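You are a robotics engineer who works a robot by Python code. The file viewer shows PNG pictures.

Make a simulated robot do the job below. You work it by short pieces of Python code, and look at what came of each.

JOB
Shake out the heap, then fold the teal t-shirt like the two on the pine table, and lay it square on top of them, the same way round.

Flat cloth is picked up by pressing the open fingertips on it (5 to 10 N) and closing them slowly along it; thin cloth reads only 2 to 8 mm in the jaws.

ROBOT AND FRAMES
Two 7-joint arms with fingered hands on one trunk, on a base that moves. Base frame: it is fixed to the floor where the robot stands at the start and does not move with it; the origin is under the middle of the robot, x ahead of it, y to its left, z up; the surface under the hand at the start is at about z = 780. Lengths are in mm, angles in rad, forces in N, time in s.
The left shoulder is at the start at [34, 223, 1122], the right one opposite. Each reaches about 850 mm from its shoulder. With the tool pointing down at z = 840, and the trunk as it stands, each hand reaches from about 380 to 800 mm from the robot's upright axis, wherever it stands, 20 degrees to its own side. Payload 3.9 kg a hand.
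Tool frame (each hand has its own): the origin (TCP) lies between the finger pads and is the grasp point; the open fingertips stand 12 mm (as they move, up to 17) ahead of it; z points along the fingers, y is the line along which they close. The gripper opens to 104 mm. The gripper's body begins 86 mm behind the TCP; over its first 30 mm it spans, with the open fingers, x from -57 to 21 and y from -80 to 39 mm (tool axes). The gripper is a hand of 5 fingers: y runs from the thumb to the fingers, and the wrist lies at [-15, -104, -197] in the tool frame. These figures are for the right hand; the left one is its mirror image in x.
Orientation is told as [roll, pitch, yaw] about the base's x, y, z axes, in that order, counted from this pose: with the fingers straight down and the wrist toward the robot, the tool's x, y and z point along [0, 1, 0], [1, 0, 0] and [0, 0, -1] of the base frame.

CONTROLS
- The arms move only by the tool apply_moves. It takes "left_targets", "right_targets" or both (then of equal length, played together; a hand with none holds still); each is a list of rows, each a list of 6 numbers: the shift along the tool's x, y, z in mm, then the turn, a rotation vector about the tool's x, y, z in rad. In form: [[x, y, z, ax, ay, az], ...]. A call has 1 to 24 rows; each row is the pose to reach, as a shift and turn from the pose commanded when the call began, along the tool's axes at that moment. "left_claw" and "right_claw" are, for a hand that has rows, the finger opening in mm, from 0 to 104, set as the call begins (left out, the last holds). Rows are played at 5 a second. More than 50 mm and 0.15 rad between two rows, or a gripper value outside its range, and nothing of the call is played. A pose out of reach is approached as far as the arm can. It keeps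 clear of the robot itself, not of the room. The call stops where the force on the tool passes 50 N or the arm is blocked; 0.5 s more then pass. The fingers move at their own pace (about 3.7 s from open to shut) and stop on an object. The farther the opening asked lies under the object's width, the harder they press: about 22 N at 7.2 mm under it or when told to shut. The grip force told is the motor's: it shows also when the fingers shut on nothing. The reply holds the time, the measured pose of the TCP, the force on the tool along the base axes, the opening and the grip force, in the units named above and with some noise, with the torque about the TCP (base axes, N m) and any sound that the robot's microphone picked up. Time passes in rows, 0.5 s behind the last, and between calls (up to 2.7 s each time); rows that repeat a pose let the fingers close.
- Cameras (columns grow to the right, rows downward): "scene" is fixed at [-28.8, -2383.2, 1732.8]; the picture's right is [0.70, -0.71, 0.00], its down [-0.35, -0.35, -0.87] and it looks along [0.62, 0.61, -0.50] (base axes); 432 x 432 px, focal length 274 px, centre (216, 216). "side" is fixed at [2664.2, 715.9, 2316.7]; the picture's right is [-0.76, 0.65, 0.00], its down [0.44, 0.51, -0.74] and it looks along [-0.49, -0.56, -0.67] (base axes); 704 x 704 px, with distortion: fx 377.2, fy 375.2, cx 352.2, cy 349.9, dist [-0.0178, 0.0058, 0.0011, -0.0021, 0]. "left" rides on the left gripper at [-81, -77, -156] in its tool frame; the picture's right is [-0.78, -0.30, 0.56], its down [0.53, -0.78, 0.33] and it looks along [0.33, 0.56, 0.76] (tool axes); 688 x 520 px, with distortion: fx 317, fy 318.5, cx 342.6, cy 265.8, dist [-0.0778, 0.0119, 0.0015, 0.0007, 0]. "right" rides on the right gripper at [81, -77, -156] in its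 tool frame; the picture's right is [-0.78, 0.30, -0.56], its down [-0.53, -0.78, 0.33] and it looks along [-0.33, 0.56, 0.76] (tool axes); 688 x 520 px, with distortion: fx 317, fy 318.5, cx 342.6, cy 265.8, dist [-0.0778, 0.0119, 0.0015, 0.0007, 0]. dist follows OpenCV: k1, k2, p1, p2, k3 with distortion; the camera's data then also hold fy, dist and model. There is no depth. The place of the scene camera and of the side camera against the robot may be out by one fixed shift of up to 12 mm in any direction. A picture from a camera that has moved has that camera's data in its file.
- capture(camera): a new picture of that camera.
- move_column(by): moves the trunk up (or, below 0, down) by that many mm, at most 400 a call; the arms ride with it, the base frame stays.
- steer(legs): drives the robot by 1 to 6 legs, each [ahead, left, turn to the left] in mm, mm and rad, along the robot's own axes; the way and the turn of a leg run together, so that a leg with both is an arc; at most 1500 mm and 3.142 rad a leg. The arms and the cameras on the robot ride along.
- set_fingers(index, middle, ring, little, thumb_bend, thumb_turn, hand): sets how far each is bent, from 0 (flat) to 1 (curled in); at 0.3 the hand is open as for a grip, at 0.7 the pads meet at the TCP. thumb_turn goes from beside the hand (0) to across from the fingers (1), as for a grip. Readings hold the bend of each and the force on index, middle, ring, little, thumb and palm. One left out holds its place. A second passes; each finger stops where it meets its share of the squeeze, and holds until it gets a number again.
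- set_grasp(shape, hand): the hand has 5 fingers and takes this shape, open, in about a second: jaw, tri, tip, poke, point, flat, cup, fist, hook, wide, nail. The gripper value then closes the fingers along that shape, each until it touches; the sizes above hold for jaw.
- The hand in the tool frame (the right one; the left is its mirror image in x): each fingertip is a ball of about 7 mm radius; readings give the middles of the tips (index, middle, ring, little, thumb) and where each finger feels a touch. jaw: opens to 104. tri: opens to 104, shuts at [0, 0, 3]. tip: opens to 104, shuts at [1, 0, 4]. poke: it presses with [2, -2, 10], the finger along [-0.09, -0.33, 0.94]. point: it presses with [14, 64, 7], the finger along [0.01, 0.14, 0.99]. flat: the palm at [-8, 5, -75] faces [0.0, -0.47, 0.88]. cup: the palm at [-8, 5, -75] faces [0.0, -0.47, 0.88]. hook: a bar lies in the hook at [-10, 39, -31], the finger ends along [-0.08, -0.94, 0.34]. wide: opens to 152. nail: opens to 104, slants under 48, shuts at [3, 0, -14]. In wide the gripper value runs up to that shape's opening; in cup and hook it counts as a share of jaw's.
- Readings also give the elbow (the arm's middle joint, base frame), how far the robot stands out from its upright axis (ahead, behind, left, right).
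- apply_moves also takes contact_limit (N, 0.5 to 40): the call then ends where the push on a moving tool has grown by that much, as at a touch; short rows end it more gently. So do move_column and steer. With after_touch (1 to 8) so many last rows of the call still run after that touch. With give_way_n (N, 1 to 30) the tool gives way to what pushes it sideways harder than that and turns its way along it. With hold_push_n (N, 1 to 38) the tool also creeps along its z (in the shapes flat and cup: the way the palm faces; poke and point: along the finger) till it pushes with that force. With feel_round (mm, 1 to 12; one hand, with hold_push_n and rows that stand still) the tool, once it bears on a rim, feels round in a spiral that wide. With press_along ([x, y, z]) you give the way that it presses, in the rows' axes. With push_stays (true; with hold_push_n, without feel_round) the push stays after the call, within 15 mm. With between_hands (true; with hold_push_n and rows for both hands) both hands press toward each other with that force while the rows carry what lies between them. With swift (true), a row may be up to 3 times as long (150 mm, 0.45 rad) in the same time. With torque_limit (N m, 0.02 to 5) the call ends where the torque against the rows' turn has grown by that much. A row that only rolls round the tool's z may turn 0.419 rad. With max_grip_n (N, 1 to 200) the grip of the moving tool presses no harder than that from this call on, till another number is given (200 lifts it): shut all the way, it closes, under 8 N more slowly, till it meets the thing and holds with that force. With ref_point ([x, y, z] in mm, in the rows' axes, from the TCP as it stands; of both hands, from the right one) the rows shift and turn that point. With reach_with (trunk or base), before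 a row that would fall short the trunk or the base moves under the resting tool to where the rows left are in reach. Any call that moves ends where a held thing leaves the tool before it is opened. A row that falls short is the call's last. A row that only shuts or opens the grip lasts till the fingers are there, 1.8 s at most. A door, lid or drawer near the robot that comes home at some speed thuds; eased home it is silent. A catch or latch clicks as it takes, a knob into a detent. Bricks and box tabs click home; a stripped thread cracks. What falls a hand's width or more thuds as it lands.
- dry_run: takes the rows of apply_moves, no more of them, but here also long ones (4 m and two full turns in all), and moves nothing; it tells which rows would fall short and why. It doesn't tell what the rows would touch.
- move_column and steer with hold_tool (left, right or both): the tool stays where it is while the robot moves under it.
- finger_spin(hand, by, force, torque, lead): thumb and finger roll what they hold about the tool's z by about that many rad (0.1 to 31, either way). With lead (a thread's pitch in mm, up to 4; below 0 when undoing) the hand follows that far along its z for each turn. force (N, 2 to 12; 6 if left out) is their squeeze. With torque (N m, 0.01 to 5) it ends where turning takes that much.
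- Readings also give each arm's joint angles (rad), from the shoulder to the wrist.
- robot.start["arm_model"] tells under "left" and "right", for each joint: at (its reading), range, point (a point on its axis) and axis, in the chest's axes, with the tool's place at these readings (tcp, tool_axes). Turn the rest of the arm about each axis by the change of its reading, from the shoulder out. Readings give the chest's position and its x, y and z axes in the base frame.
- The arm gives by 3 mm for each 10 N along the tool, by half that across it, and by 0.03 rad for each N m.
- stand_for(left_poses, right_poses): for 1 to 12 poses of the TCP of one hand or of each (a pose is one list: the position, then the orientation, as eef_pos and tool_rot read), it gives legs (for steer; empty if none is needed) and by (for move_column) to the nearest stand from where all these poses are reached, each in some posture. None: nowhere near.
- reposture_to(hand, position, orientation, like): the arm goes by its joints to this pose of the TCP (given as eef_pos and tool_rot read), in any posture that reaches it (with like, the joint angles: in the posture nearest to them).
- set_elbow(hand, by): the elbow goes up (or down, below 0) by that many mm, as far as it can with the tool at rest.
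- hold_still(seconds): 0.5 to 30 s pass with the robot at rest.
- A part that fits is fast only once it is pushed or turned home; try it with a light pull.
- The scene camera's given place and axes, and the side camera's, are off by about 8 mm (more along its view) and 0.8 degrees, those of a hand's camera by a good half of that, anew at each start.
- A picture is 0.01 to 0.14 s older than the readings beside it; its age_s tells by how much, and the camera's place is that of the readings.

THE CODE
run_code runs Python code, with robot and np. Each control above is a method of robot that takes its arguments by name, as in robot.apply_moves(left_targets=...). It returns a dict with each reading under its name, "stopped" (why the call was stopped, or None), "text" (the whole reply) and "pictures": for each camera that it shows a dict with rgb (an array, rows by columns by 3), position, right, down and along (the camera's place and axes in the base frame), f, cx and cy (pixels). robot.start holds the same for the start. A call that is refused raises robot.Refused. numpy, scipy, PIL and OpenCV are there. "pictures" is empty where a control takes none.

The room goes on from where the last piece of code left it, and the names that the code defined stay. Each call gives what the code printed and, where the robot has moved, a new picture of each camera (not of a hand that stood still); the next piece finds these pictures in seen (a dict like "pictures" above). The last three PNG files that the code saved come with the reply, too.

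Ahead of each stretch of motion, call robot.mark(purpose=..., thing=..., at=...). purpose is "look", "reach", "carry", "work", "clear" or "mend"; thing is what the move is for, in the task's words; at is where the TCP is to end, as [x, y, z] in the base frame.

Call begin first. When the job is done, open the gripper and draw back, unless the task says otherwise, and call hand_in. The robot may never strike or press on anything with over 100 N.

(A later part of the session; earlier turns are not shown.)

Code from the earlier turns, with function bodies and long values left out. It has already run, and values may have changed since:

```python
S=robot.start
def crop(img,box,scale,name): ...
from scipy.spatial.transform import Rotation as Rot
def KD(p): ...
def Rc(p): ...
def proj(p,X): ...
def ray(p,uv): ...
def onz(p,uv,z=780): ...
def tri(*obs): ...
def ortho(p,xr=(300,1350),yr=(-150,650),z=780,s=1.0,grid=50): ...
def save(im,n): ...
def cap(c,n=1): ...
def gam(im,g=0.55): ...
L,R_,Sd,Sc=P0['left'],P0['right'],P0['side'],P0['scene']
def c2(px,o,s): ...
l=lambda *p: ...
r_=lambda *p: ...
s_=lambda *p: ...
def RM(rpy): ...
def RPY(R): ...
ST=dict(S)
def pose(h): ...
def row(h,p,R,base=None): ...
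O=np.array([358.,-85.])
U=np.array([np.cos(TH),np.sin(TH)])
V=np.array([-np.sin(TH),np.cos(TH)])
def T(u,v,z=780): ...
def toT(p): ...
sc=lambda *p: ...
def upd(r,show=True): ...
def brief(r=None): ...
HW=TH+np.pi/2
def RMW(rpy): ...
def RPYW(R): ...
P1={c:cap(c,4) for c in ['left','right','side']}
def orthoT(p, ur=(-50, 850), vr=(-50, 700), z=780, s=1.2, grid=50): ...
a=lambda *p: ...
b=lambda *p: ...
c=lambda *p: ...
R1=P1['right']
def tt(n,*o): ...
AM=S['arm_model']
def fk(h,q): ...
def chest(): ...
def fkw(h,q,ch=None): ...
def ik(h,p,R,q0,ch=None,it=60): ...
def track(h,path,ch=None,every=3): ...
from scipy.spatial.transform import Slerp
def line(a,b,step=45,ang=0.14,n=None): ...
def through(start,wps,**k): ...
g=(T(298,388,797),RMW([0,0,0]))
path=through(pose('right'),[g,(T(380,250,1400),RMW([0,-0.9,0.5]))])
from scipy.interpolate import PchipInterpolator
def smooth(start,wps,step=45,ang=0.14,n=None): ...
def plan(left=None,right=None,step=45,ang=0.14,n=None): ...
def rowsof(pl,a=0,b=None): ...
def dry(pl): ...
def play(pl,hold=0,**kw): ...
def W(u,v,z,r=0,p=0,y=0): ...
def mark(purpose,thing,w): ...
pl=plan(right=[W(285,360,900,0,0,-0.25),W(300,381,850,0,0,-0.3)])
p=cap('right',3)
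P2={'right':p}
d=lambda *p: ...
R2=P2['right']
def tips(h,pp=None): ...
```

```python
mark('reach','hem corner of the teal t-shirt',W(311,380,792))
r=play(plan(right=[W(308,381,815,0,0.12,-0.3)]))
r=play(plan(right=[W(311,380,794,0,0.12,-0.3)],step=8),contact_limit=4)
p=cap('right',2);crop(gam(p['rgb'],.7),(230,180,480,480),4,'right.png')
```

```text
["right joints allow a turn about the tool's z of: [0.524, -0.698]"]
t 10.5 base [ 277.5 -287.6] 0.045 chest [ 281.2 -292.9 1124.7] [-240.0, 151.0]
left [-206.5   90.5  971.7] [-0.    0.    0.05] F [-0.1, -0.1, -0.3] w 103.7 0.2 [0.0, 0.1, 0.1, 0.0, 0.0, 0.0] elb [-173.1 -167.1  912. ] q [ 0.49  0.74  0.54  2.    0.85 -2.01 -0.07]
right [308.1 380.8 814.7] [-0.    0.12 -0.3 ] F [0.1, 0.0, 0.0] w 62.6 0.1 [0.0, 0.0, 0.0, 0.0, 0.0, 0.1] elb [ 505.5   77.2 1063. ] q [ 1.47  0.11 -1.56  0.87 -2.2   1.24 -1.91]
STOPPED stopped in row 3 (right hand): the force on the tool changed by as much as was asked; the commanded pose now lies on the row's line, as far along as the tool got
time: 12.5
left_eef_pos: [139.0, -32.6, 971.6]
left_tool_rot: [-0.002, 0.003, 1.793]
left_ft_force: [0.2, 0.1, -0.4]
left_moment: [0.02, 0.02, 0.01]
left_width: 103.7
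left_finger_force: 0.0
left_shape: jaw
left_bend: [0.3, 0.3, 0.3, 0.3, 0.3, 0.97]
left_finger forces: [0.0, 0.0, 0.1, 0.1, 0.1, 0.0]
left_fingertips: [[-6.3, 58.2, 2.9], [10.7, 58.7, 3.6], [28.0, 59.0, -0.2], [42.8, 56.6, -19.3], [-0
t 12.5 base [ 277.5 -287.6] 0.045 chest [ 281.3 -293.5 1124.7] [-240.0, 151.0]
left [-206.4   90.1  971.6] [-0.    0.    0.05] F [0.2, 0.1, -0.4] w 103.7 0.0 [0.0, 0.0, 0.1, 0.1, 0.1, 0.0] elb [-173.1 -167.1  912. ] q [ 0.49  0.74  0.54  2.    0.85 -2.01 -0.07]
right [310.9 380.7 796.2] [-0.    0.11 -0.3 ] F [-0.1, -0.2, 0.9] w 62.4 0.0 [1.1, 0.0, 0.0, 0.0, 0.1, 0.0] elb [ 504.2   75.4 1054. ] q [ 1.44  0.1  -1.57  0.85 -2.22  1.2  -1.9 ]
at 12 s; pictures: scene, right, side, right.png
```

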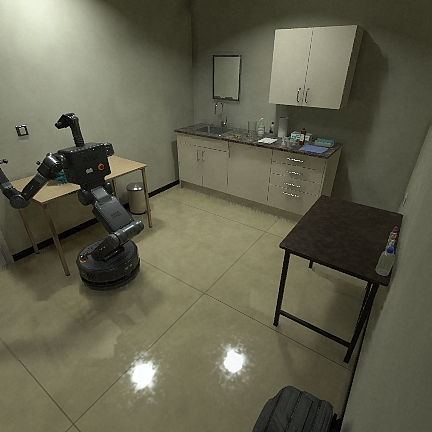

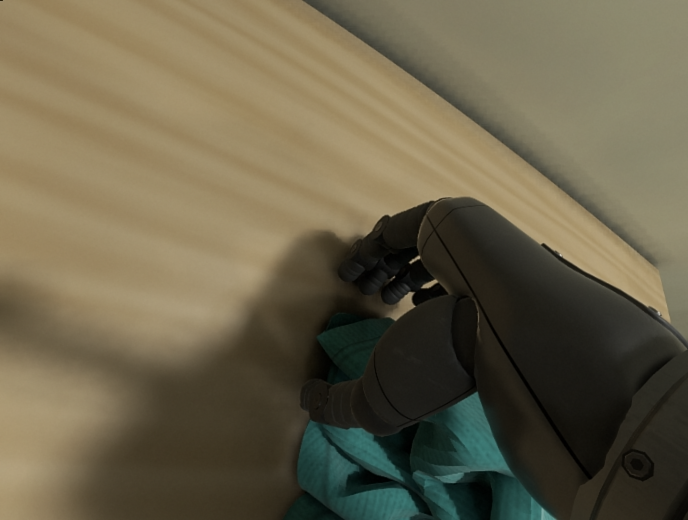

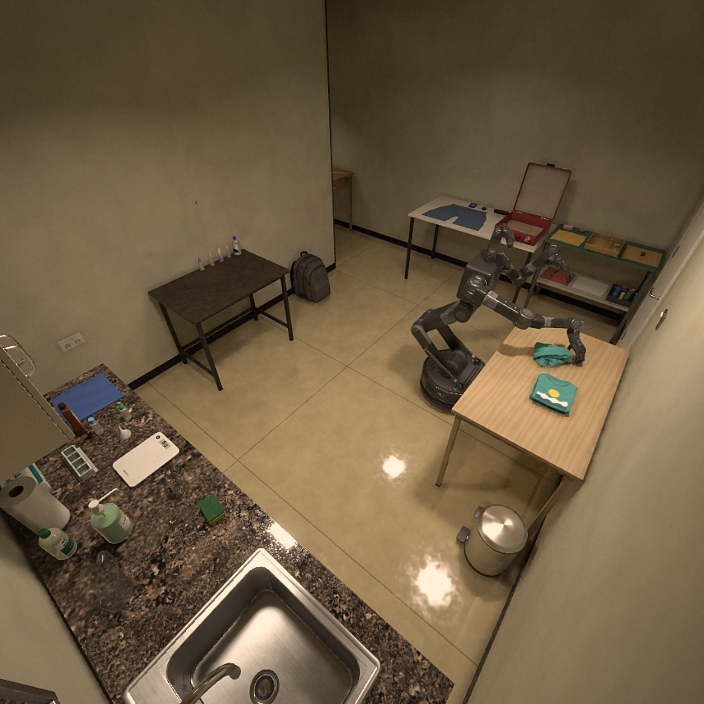

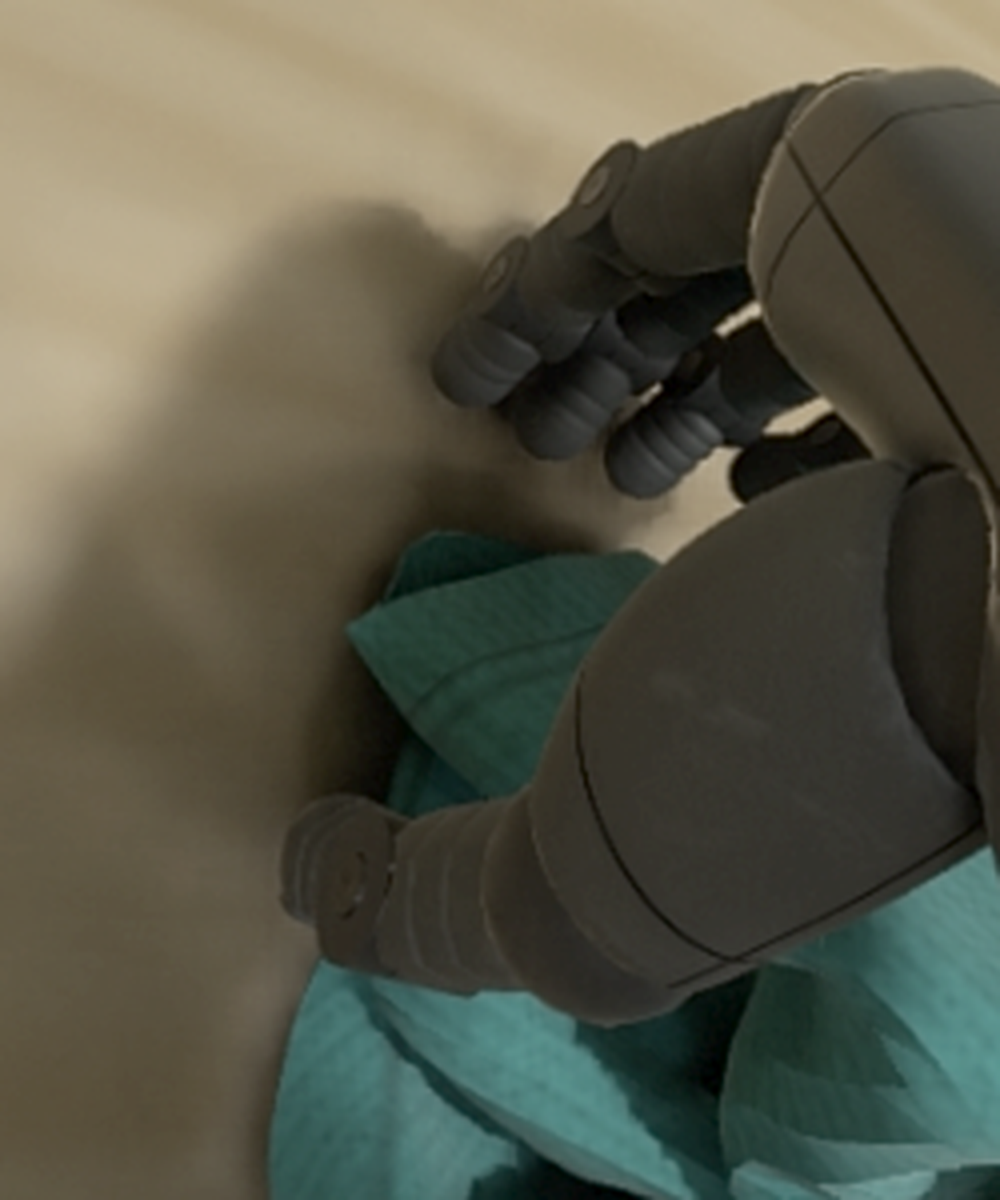

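```python
def brief(r=None,hs=('left','right')):
    if r is not None:
        if r.get('stopped'): print('STOPPED',r['stopped'])
        ex=[l for l in r['text'].split('\n') if not l.startswith(('left_','right_','time','trunk travel','robot x','stands out','chest','left joints allow','right joints allow'))]
        if ex: print(ex)
    b=ST['robot x, y, heading']
    print('t',ST['time'],'base',toT(b[:2]),round(b[2]-HW,3),'chest',toT(ST['chest position']))
    for h in hs:
        print(h,toT(ST[h+'_eef_pos']),np.round(RPYW(RM(ST[h+'_tool_rot'])),2),'F',ST[h+'_ft_force'],'w',ST[h+'_width'],ST[h+'_finger_force'],ST[h+'_finger forces'],'elb',toT(ST[h+'_elbow']).round(),'q',np.round(ST[h+'_joint angles'],2))
w=W(312,380,799,0,0.12,-0.3)
r=play({'right':[w]*11},right_claw=0)
p=cap('right',2);crop(gam(p['rgb'],.7),(230,180,480,480),4,'right.png')
```

```text
t 15.1 base [ 277.5 -287.6] 0.045 chest [ 281.3 -293.4 1124.7]
left [-206.5   90.2  971.7] [-0.    0.    0.05] F [0.1, 0.1, -0.4] w 103.7 0.1 [0.1, 0.0, 0.0, 0.1, 0.1, 0.1] elb [-173. -167.  912.] q [ 0.49  0.74  0.54  2.    0.85 -2.01 -0.07]
right [312.3 379.3 798.9] [-0.    0.13 -0.3 ] F [-0.3, 0.1, 0.0] w 0.0 22.2 [0.0, 0.0, 0.1, 0.0, 0.0, 0.0] elb [ 504.   76. 1056.] q [ 1.45  0.1  -1.56  0.85 -2.2   1.22 -1.92]
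at 15 s; pictures: scene, right, side, right.png
```

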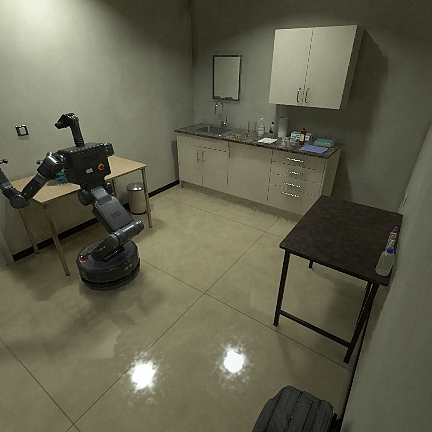

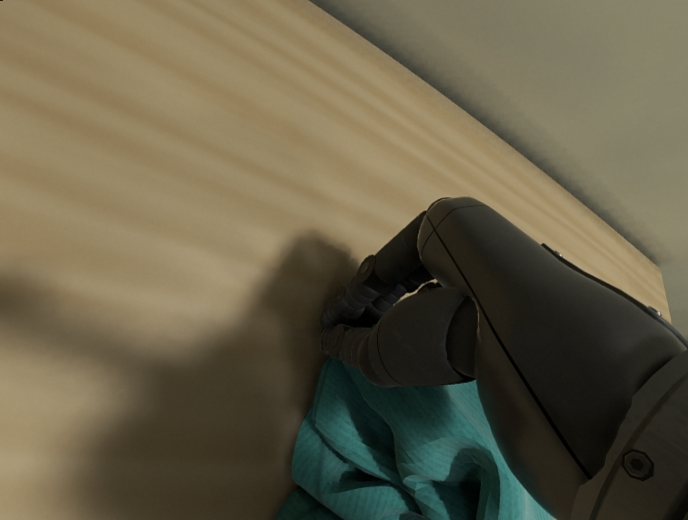

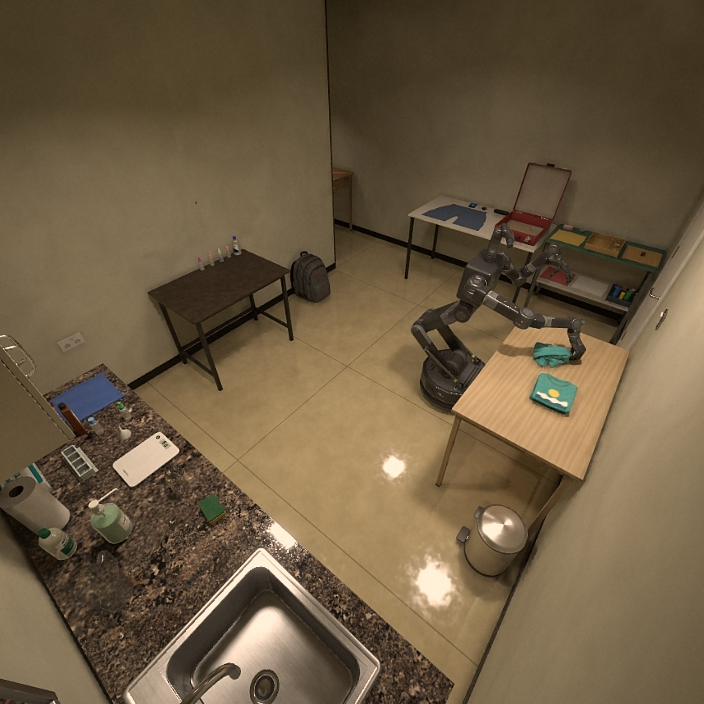

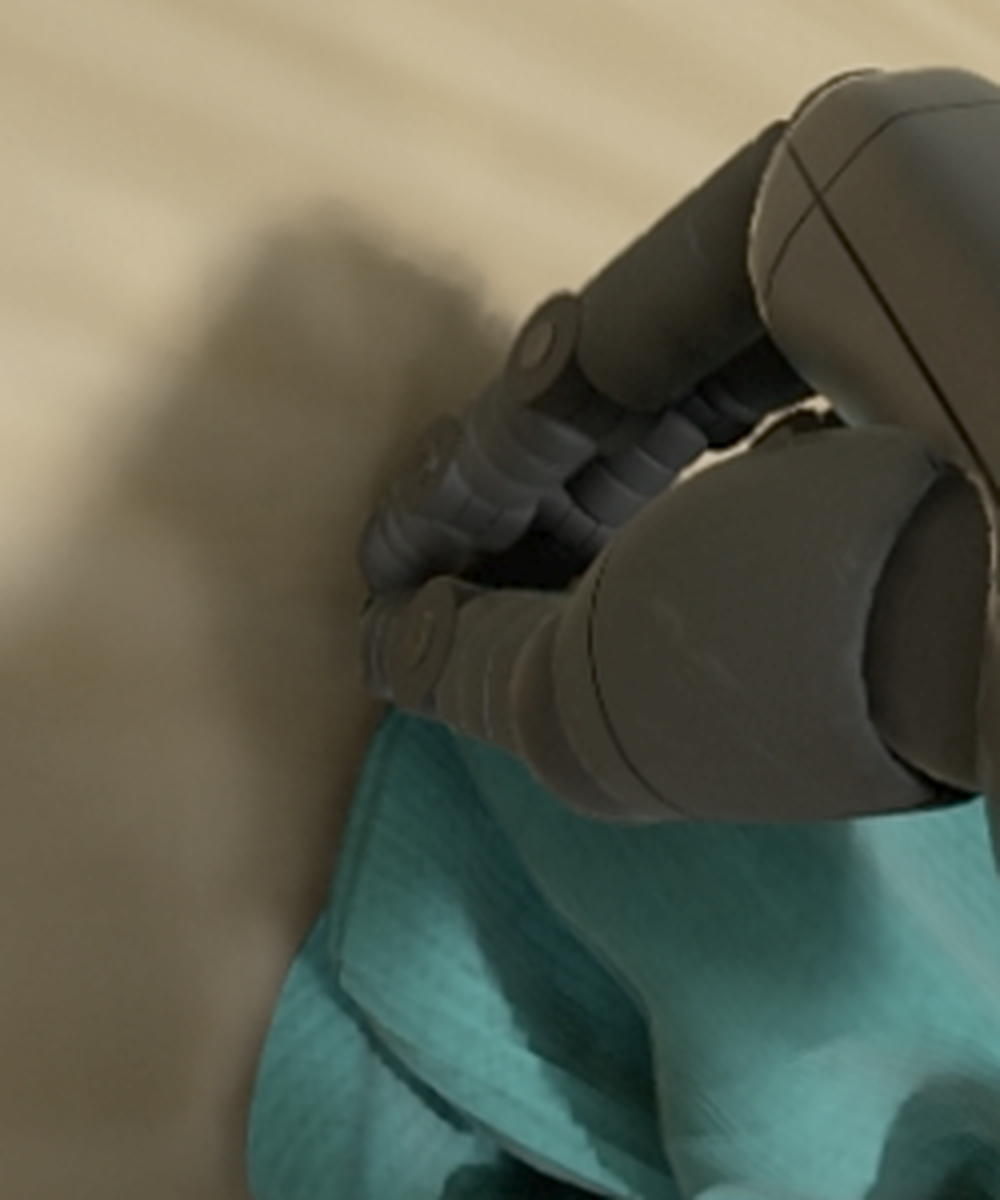

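```python
mark('carry','hem corner of the teal t-shirt',W(305,380,840))
r=play(plan(right=[W(305,380,840,0,0.05,-0.3)],step=15))
p=cap('right',2);crop(gam(p['rgb'],.7),(230,180,480,480),4,'right.png')
```

```text
t 16.4 base [ 277.5 -287.6] 0.045 chest [ 281.3 -293.5 1124.7]
left [-206.5   90.1  971.7] [-0.    0.    0.05] F [0.2, 0.1, -0.4] w 103.7 0.0 [0.0, 0.0, 0.0, 0.0, 0.0, 0.1] elb [-173. -167.  912.] q [ 0.49  0.74  0.54  2.    0.85 -2.01 -0.07]
right [304.9 379.6 840.2] [ 0.    0.05 -0.3 ] F [0.0, 0.2, 0.0] w 0.0 22.2 [0.0, 0.1, 0.0, 0.1, 0.0, 0.0] elb [ 516.   79. 1076.] q [ 1.51  0.14 -1.58  0.99 -2.25  1.27 -1.83]
at 16 s; pictures: scene, right, side, right.png
```

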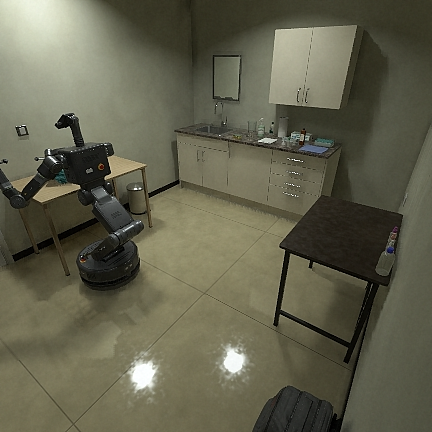

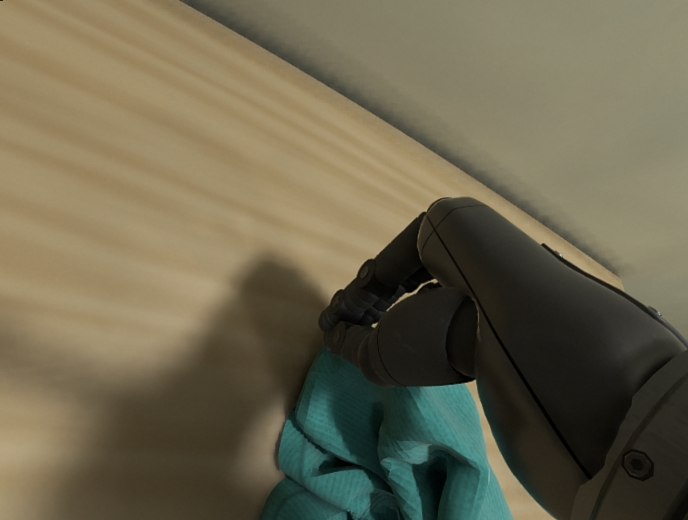

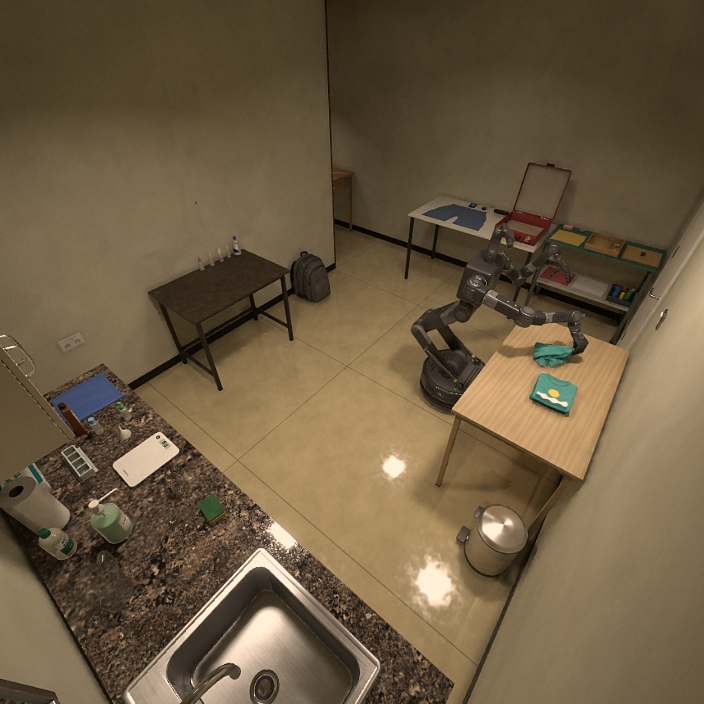

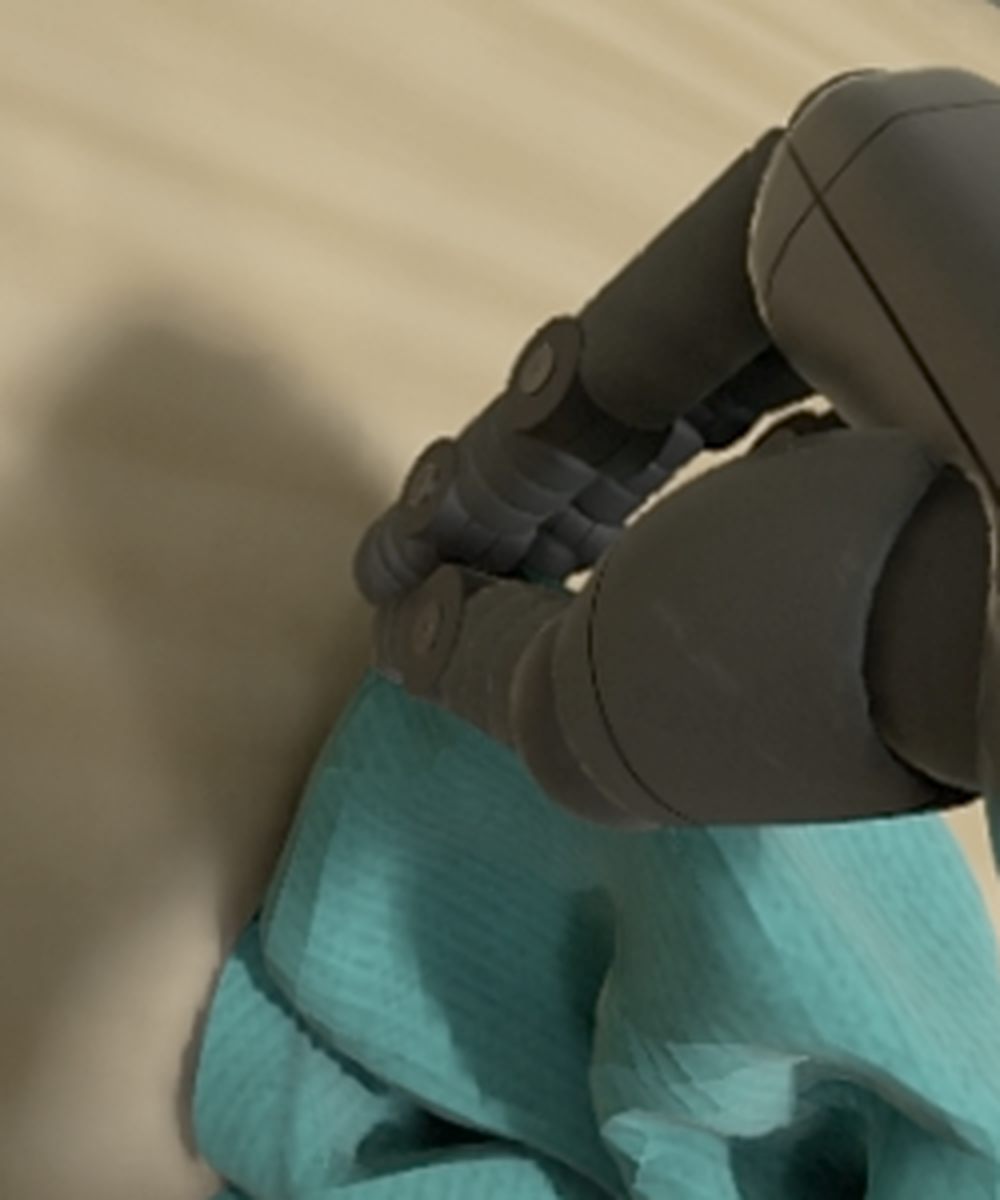

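```python
pl=plan(right=[W(320,330,1050,0,-0.15,0.0),W(340,260,1430,0,-0.6,0.4)],left=[W(40,90,1130,0,-0.8,-0.8)],step=40)
dry(pl);track('right',pl['right'],every=6);track('left',pl['left'],every=6)
mark('carry','teal t-shirt, lifted by a hem corner',pl['right'][-1])
r=play(pl)
p=cap('side',3);crop(gam(p['rgb'],.8),(480,210,680,430),5,'side.png')
```

```text
16 rows: ['every row is in reach']
right 0 [308. 370. 877.] err 0 0.0 q [ 1.56  0.2  -1.57  1.13 -2.25  1.31 -1.82] elb [ 536.   80. 1093.] wr [ 299.  268. 1075.]
right 6 [ 323.  320. 1097.] err 0 0.0 q [ 1.88  0.44 -1.42  1.56 -2.13  1.43 -2.02] elb [ 613.   57. 1192.] wr [ 346.  179. 1268.]
right 12 [ 335.  278. 1318.] err 0 0.0 q [ 2.15  0.5  -1.21  1.49 -1.95  1.4  -2.35] elb [ 632.   18. 1271.] wr [ 403.  108. 1447.]
right 15 [ 340.  260. 1430.] err 0 0.0 q [ 2.29  0.44 -1.11  1.26 -1.87  1.36 -2.59] elb [ 617.   -0. 1310.] wr [ 431.   84. 1534.]
left 0 [-191.   90.  982.] err 0 0.0 q [ 0.5   0.71  0.56  2.03  0.9  -2.01 -0.08] elb [-168. -163.  908.] wr [-211.  -23. 1174.]
left 6 [ -99.   90. 1041.] err 0 0.0 q [ 0.6   0.58  0.63  2.2   1.18 -2.   -0.06] elb [-137. -127.  897.] wr [-178.  -58. 1189.]
left 12 [  -6.   90. 1100.] err 0 0.0 q [ 0.72  0.41  0.61  2.29  1.38 -1.9  -0.07] elb [-92. -82. 895.] wr [-144.  -60. 1192.]
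left 15 [  40.   90. 1130.] err 0 0.0 q [ 0.78  0.32  0.56  2.31  1.44 -1.82 -0.11] elb [-62. -60. 896.] wr [-124.  -48. 1193.]
t 20.9 base [ 277.5 -287.6] 0.045 chest [ 282.5 -293.9 1124.2]
left [  40.9   89.  1131.2] [ 0.  -0.8 -0.8] F [0.5, -0.1, -0.1] w 103.7 0.1 [0.0, 0.0, 0.0, 0.0, 0.0, 0.0] elb [-147. -130.  904.] q [ 0.6   0.63  0.45  2.32  1.57 -1.46 -0.06]
right [ 338.9  261.3 1430.4] [ 0.  -0.6  0.4] F [-0.4, 0.1, -0.7] w 0.0 22.1 [0.0, 0.0, 0.1, 0.1, 0.0, 0.0] elb [ 6.150e+02 -1.000e+00  1.311e+03] q [ 2.3   0.44 -1.11  1.25 -1.86  1.35 -2.59]
at 21 s; pictures: scene, right, left, side, side.png
```

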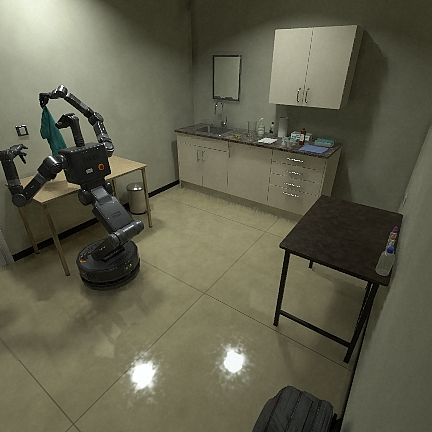

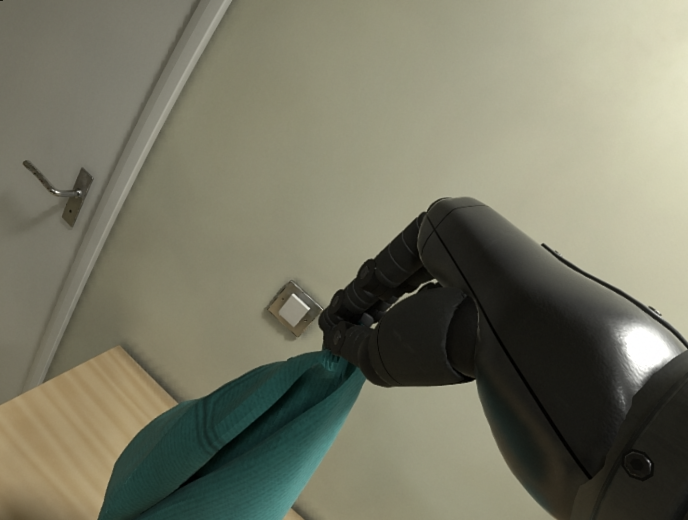

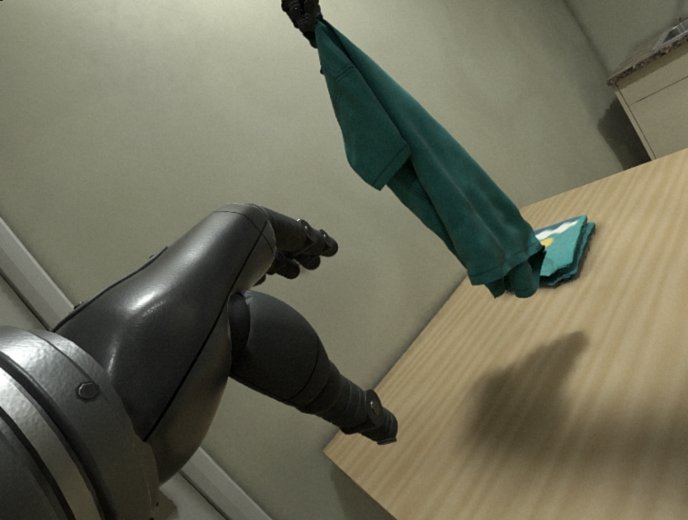

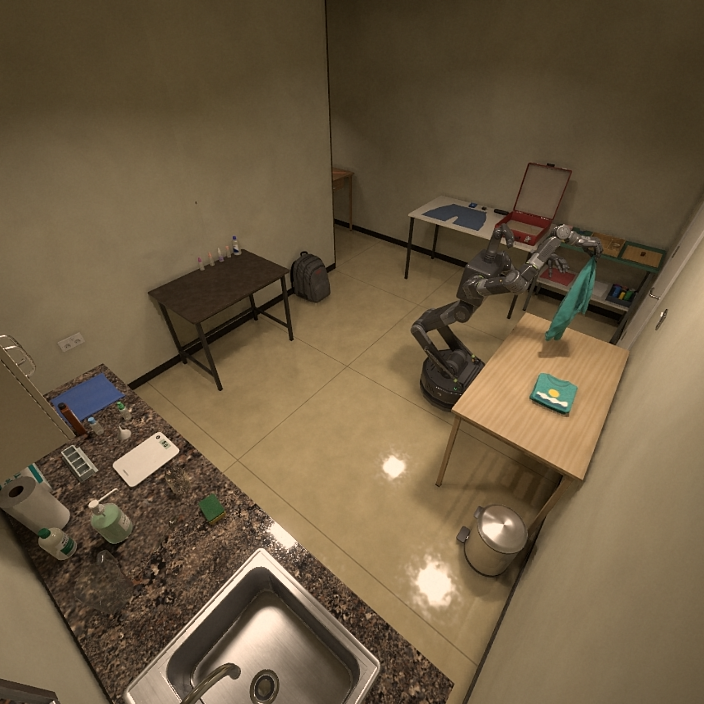

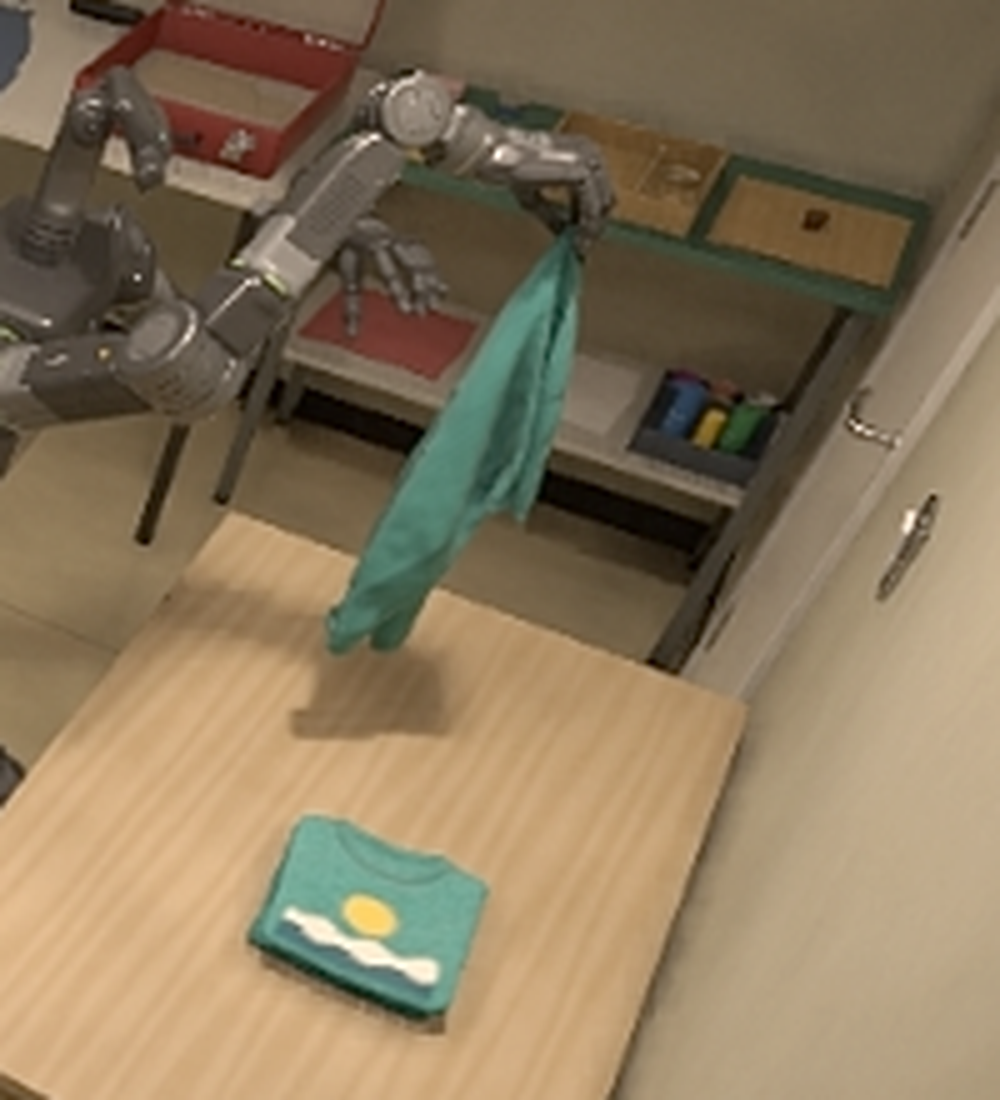

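```python
P3={c:cap(c,5) for c in ['left','right','side','scene']}
def enh(im,lo=0,hi=130,g=0.8): return (255*np.clip((im.astype(float)-lo)/(hi-lo),0,1)**g).astype(np.uint8)
crop(enh(P3['left']['rgb']),(275,0,455,215),5.5,'l1.png')
crop(enh(P3['left']['rgb']),(370,130,570,310),5.5,'l2.png')
crop(enh(P3['right']['rgb']),(80,300,400,520),4,'r1.png')
```

```text
at 22 s; pictures: l1.png, l2.png, r1.png
```

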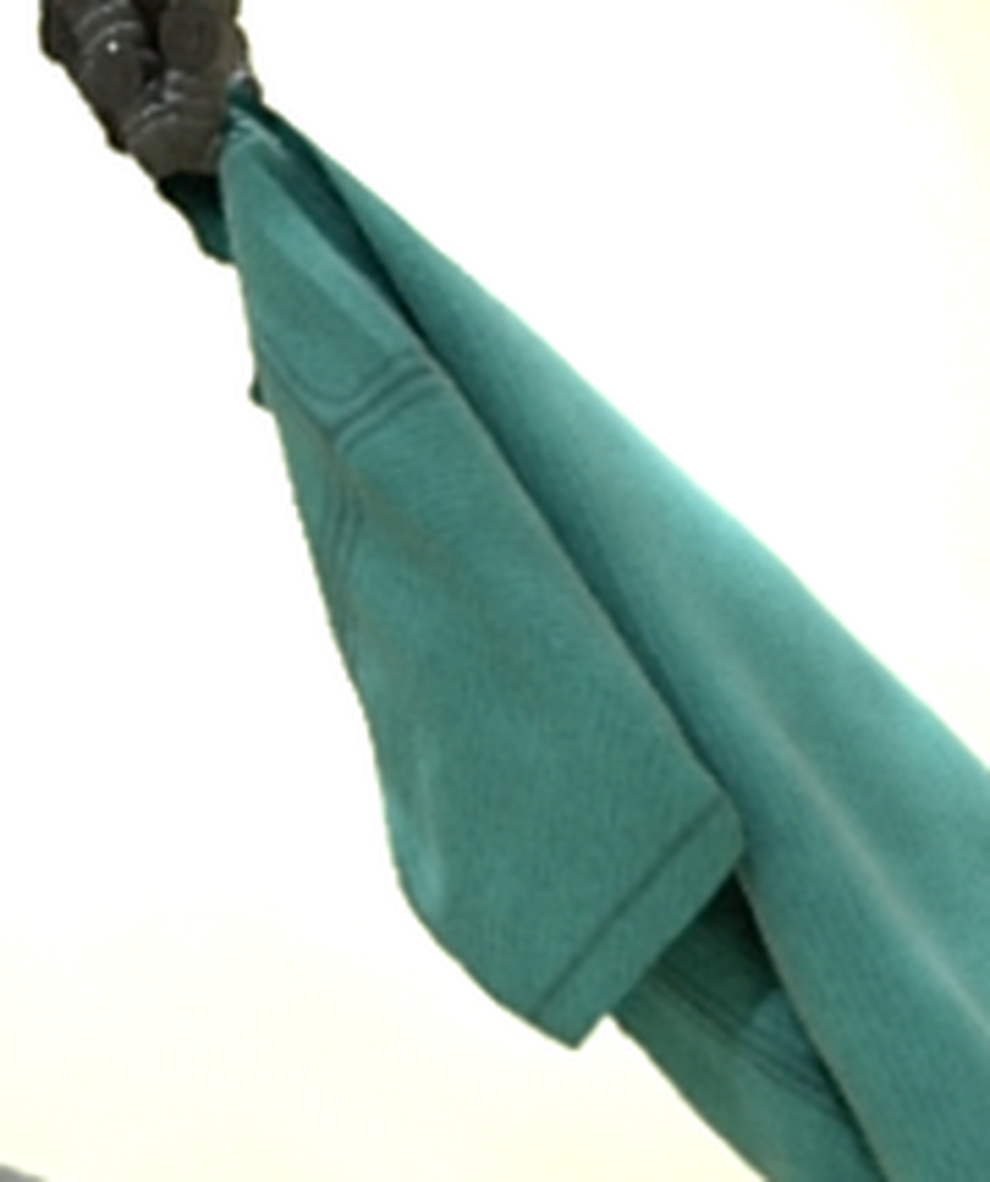

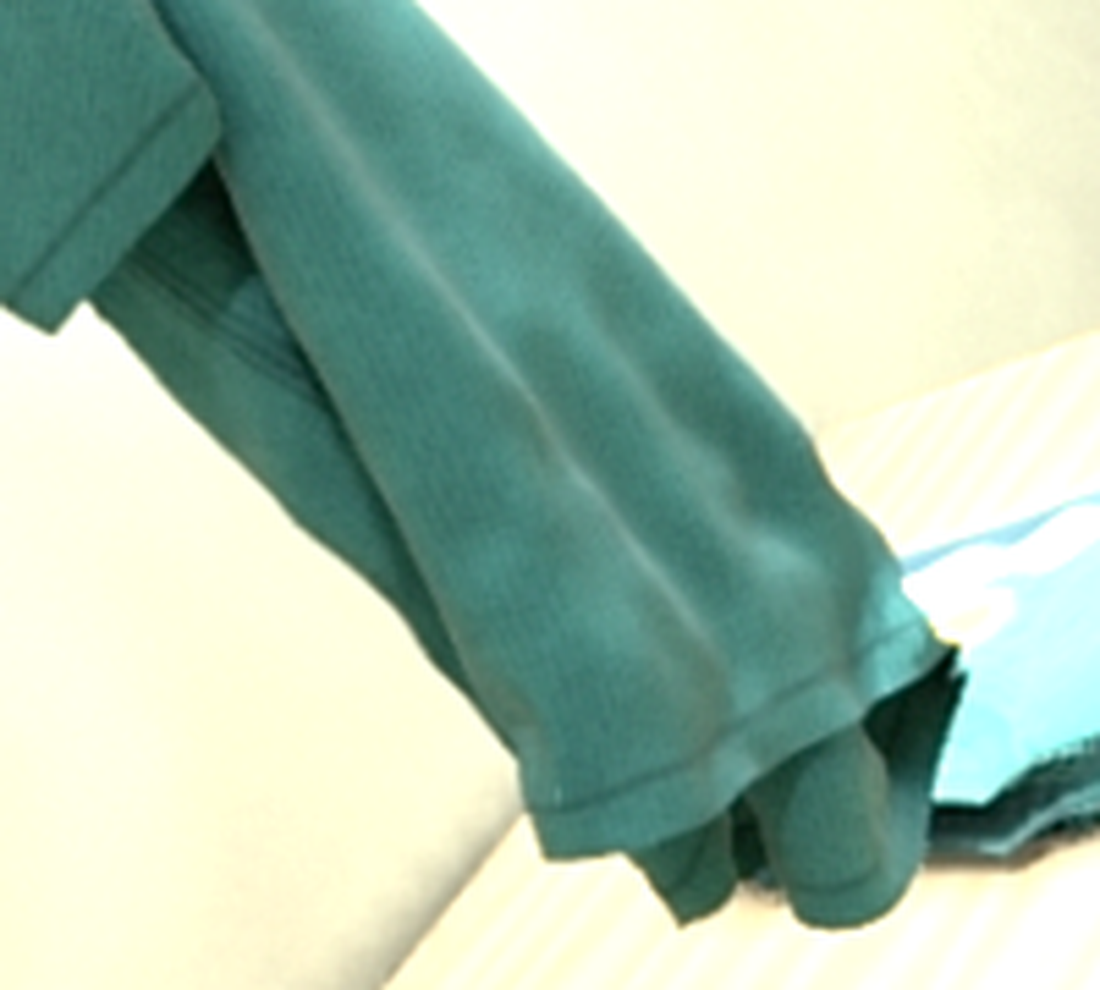

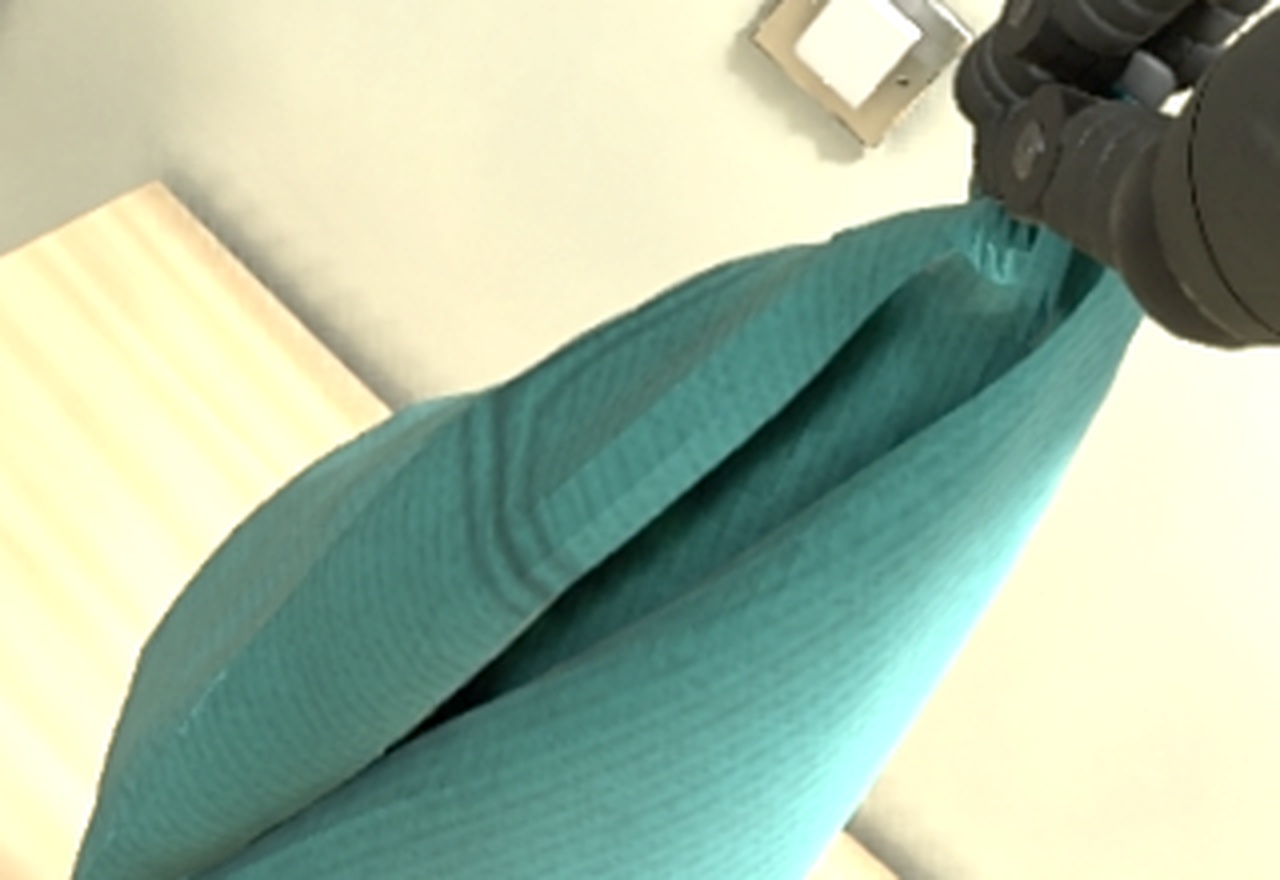

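```python
L3,R3,S3,C3=P3['left'],P3['right'],P3['side'],P3['scene']
l1=lambda *p:c2(p,(275,0),5.5); l2=lambda *p:c2(p,(370,130),5.5); r1=lambda *p:c2(p,(80,300),4)
tt('shoulder tip',(L3,l1(335,435)),(R3,r1(490,392)))
tt('sleeve tip',(L3,l1(575,1048)),(R3,r1(142,652)))
tt('pinch',(L3,l1(232,120)),(R3,r1(975,215)))
crop(enh(S3['rgb'],0,200),(535,240,615,350),11,'s1.png')
crop(enh(C3['rgb'],0,170),(25,85,85,175),12,'c1.png')
print((proj(S3,tips('right'))-[535,240]+.5)*11)
print((proj(C3,tips('right'))-[25,85]+.5)*12)
print((proj(L3,tips('right'))-[275,0]+.5)*5.5)
print(toT(S3['position']),toT(C3['position']),toT(L3['position']),toT(R3['position']))
```

```text
shoulder tip [ 302.4  245.6 1330.9] [2.1, 2.1]
sleeve tip [ 272.1  264.6 1174. ] [7.1, 7.1]
pinch [ 340.2  248.8 1417. ] [1.5, 1.5]
[[678.42719443 178.95438901]
 [692.44496372 196.23462981]
 [687.81090901 207.75780604]
 [691.47362501 196.93131991]
 [665.27376307 187.56429991]]
[[171.59376491 239.32059317]
 [186.93307649 235.07100038]
 [211.31942472 229.22793827]
 [228.41967358 208.00664412]
 [186.84387779 241.87761617]]
[[173.87225458 134.81041809]
 [201.56216727 148.32156996]
 [241.41831139 132.09228902]
 [254.35091163  86.31275096]
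 [204.17407221 125.59936173]]
[2411.2  382.3 2316.7] [ -785.4 -2194.2  1732.8] [ -22.2  -85.  1184.6] [ 322.8   91.  1515.5]
at 22 s; pictures: s1.png, c1.png
```

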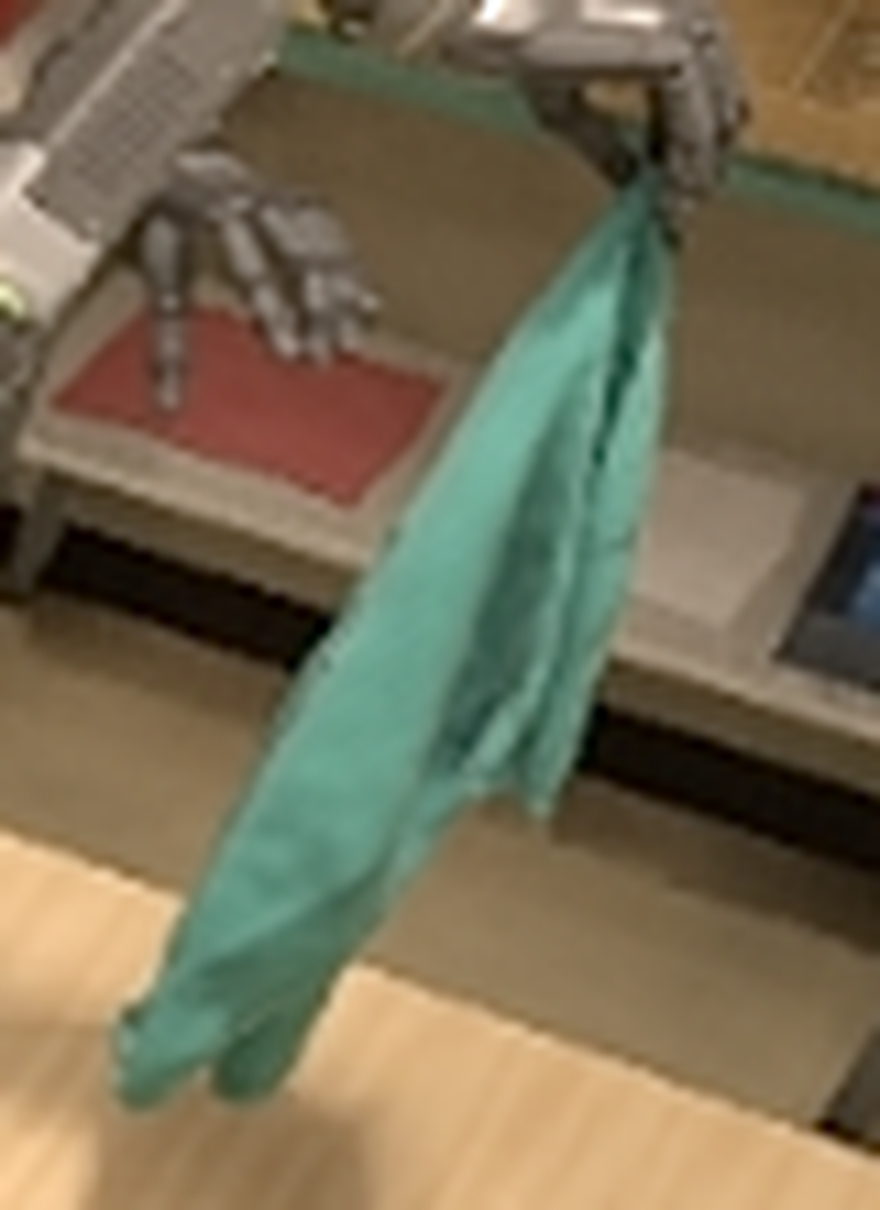

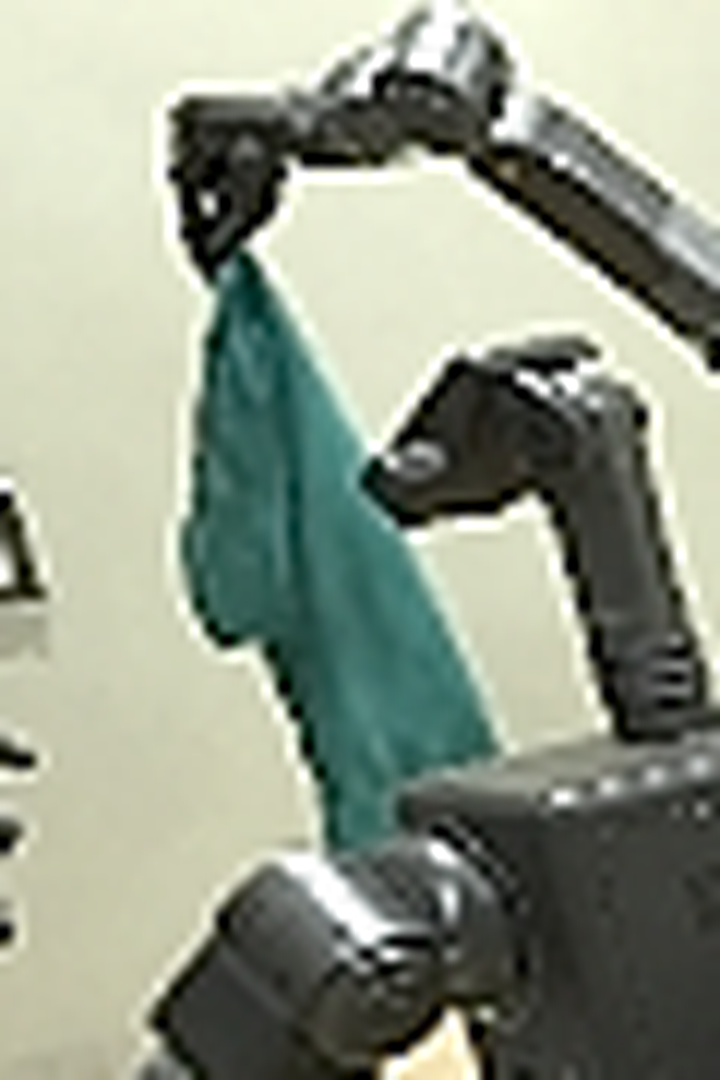

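```python
s1=lambda *p:c2(p,(535,240),11); c1=lambda *p:c2(p,(25,85),12)
for n,X in [('sh',T(302,246,1331)),('slv',T(272,265,1174)),('hem',T(340,260,930))]:
    print(n,((proj(S3,X)-[535,240]+.5)*11).round(),((proj(C3,X)-[25,85]+.5)*12).round())
def onu(p,uv,u):
    d=ray(p,uv)[0];o=p['position'];t=(u-(o[:2]-O)@U)/(d[:2]@U);return o+d*t
def onv(p,uv,v):
    d=ray(p,uv)[0];o=p['position'];t=(v-(o[:2]-O)@V)/(d[:2]@V);return o+d*t
for q in [(660,200),(597,465),(630,545),(665,340),(540,815),(475,770),(135,1105),(250,1100)]:
    print(q,[toT(onu(S3,s1(*q),u)) for u in (300,340,380)])
for q in [l1(255,395),l1(215,255),l1(400,885),l1(740,850),l2(120,270),l2(320,400),l2(300,525),l2(550,858),l2(682,925),l2(840,928),l2(958,648)]:
    print(np.round(q),[toT(onv(L3,q,v)) for v in (220,260,300)])
print((proj(S3,tips('left'))-[535,240]+.5)*11)
```

```text
sh [571. 329.] [183. 403.]
slv [499. 594.] [197. 647.]
hem [ 270. 1032.] [401. 965.]
(660, 200) [array([ 300. ,  256.8, 1401.9]), array([ 340. ,  259.2, 1419.3]), array([ 380. ,  261.6, 1436.6])]
(597, 465) [array([ 300. ,  281.1, 1269.2]), array([ 340. ,  283. , 1289.1]), array([ 380. ,  285. , 1308.9])]
(630, 545) [array([ 300. ,  309.3, 1235.4]), array([ 340. ,  310.7, 1255.9]), array([ 380. ,  312.1, 1276.4])]
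(665, 340) [array([ 300. ,  284.1, 1338.5]), array([ 340. ,  286. , 1357.1]), array([ 380. ,  287.9, 1375.6])]
(540, 815) [array([ 300. ,  327.2, 1081.9]), array([ 340. ,  328.2, 1105.3]), array([ 380. ,  329.3, 1128.7])]
(475, 770) [array([ 300. ,  291.5, 1093.5]), array([ 340. ,  293.2, 1116.7]), array([ 380. ,  294.9, 1139.9])]
(135, 1105) [array([300. , 211.3, 826.4]), array([340. , 214.6, 854.6]), array([380. , 217.8, 882.8])]
(250, 1100) [array([300. , 263. , 857.8]), array([340. , 265.3, 885.4]), array([380. , 267.5, 913.1])]
[321.  71.] [array([ 262.6,  220. , 1335.6]), array([ 300. ,  260. , 1355.4]), array([ 337.4,  300. , 1375.2])]
[314.  46.] [array([ 277.8,  220. , 1368.5]), array([ 317.2,  260. , 1392.6]), array([ 356.5,  300. , 1416.7])]
[347. 160.] [array([ 214.6,  220. , 1228. ]), array([ 245.6,  260. , 1233.6]), array([ 276.7,  300. , 1239.3])]
[409. 154.] [array([ 303.1,  220. , 1191.2]), array([ 345.8,  260. , 1192.1]), array([ 388.4,  300. , 1193. ])]
[391. 179.] [array([ 253.5,  220. , 1179.8]), array([ 289.7,  260. , 1179.2]), array([ 325.8,  300. , 1178.5])]
[428. 202.] [array([ 281.2,  220. , 1126.8]), array([ 321. ,  260. , 1119.2]), array([ 360.8,  300. , 1111.6])]
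[424. 225.] [array([ 253.7,  220. , 1108.1]), array([ 289.9,  260. , 1098.1]), array([ 326.,  300., 1088.])]
[470. 286.] [array([ 259.1,  220. , 1005. ]), array([296. , 260. , 981.5]), array([332.8, 300. , 957.9])]
[494. 298.] [array([283.1, 220. , 964.1]), array([323.2, 260. , 935.2]), array([363.2, 300. , 906.2])]
[522. 298.] [array([331.3, 220. , 923.1]), array([377.6, 260. , 888.8]), array([424. , 300. , 854.5])]
[544. 247.] [array([440.1, 220. , 940.8]), array([500.8, 260. , 908.9]), array([561.4, 300. , 876.9])]
[[303.2654493  348.05036323]
 [333.40784456 347.76003303]
 [362.94349629 339.49458396]
 [382.03653516 305.47520024]
 [186.44743049 402.63448878]]
at 22 s; pictures: none, as the robot has not moved
```

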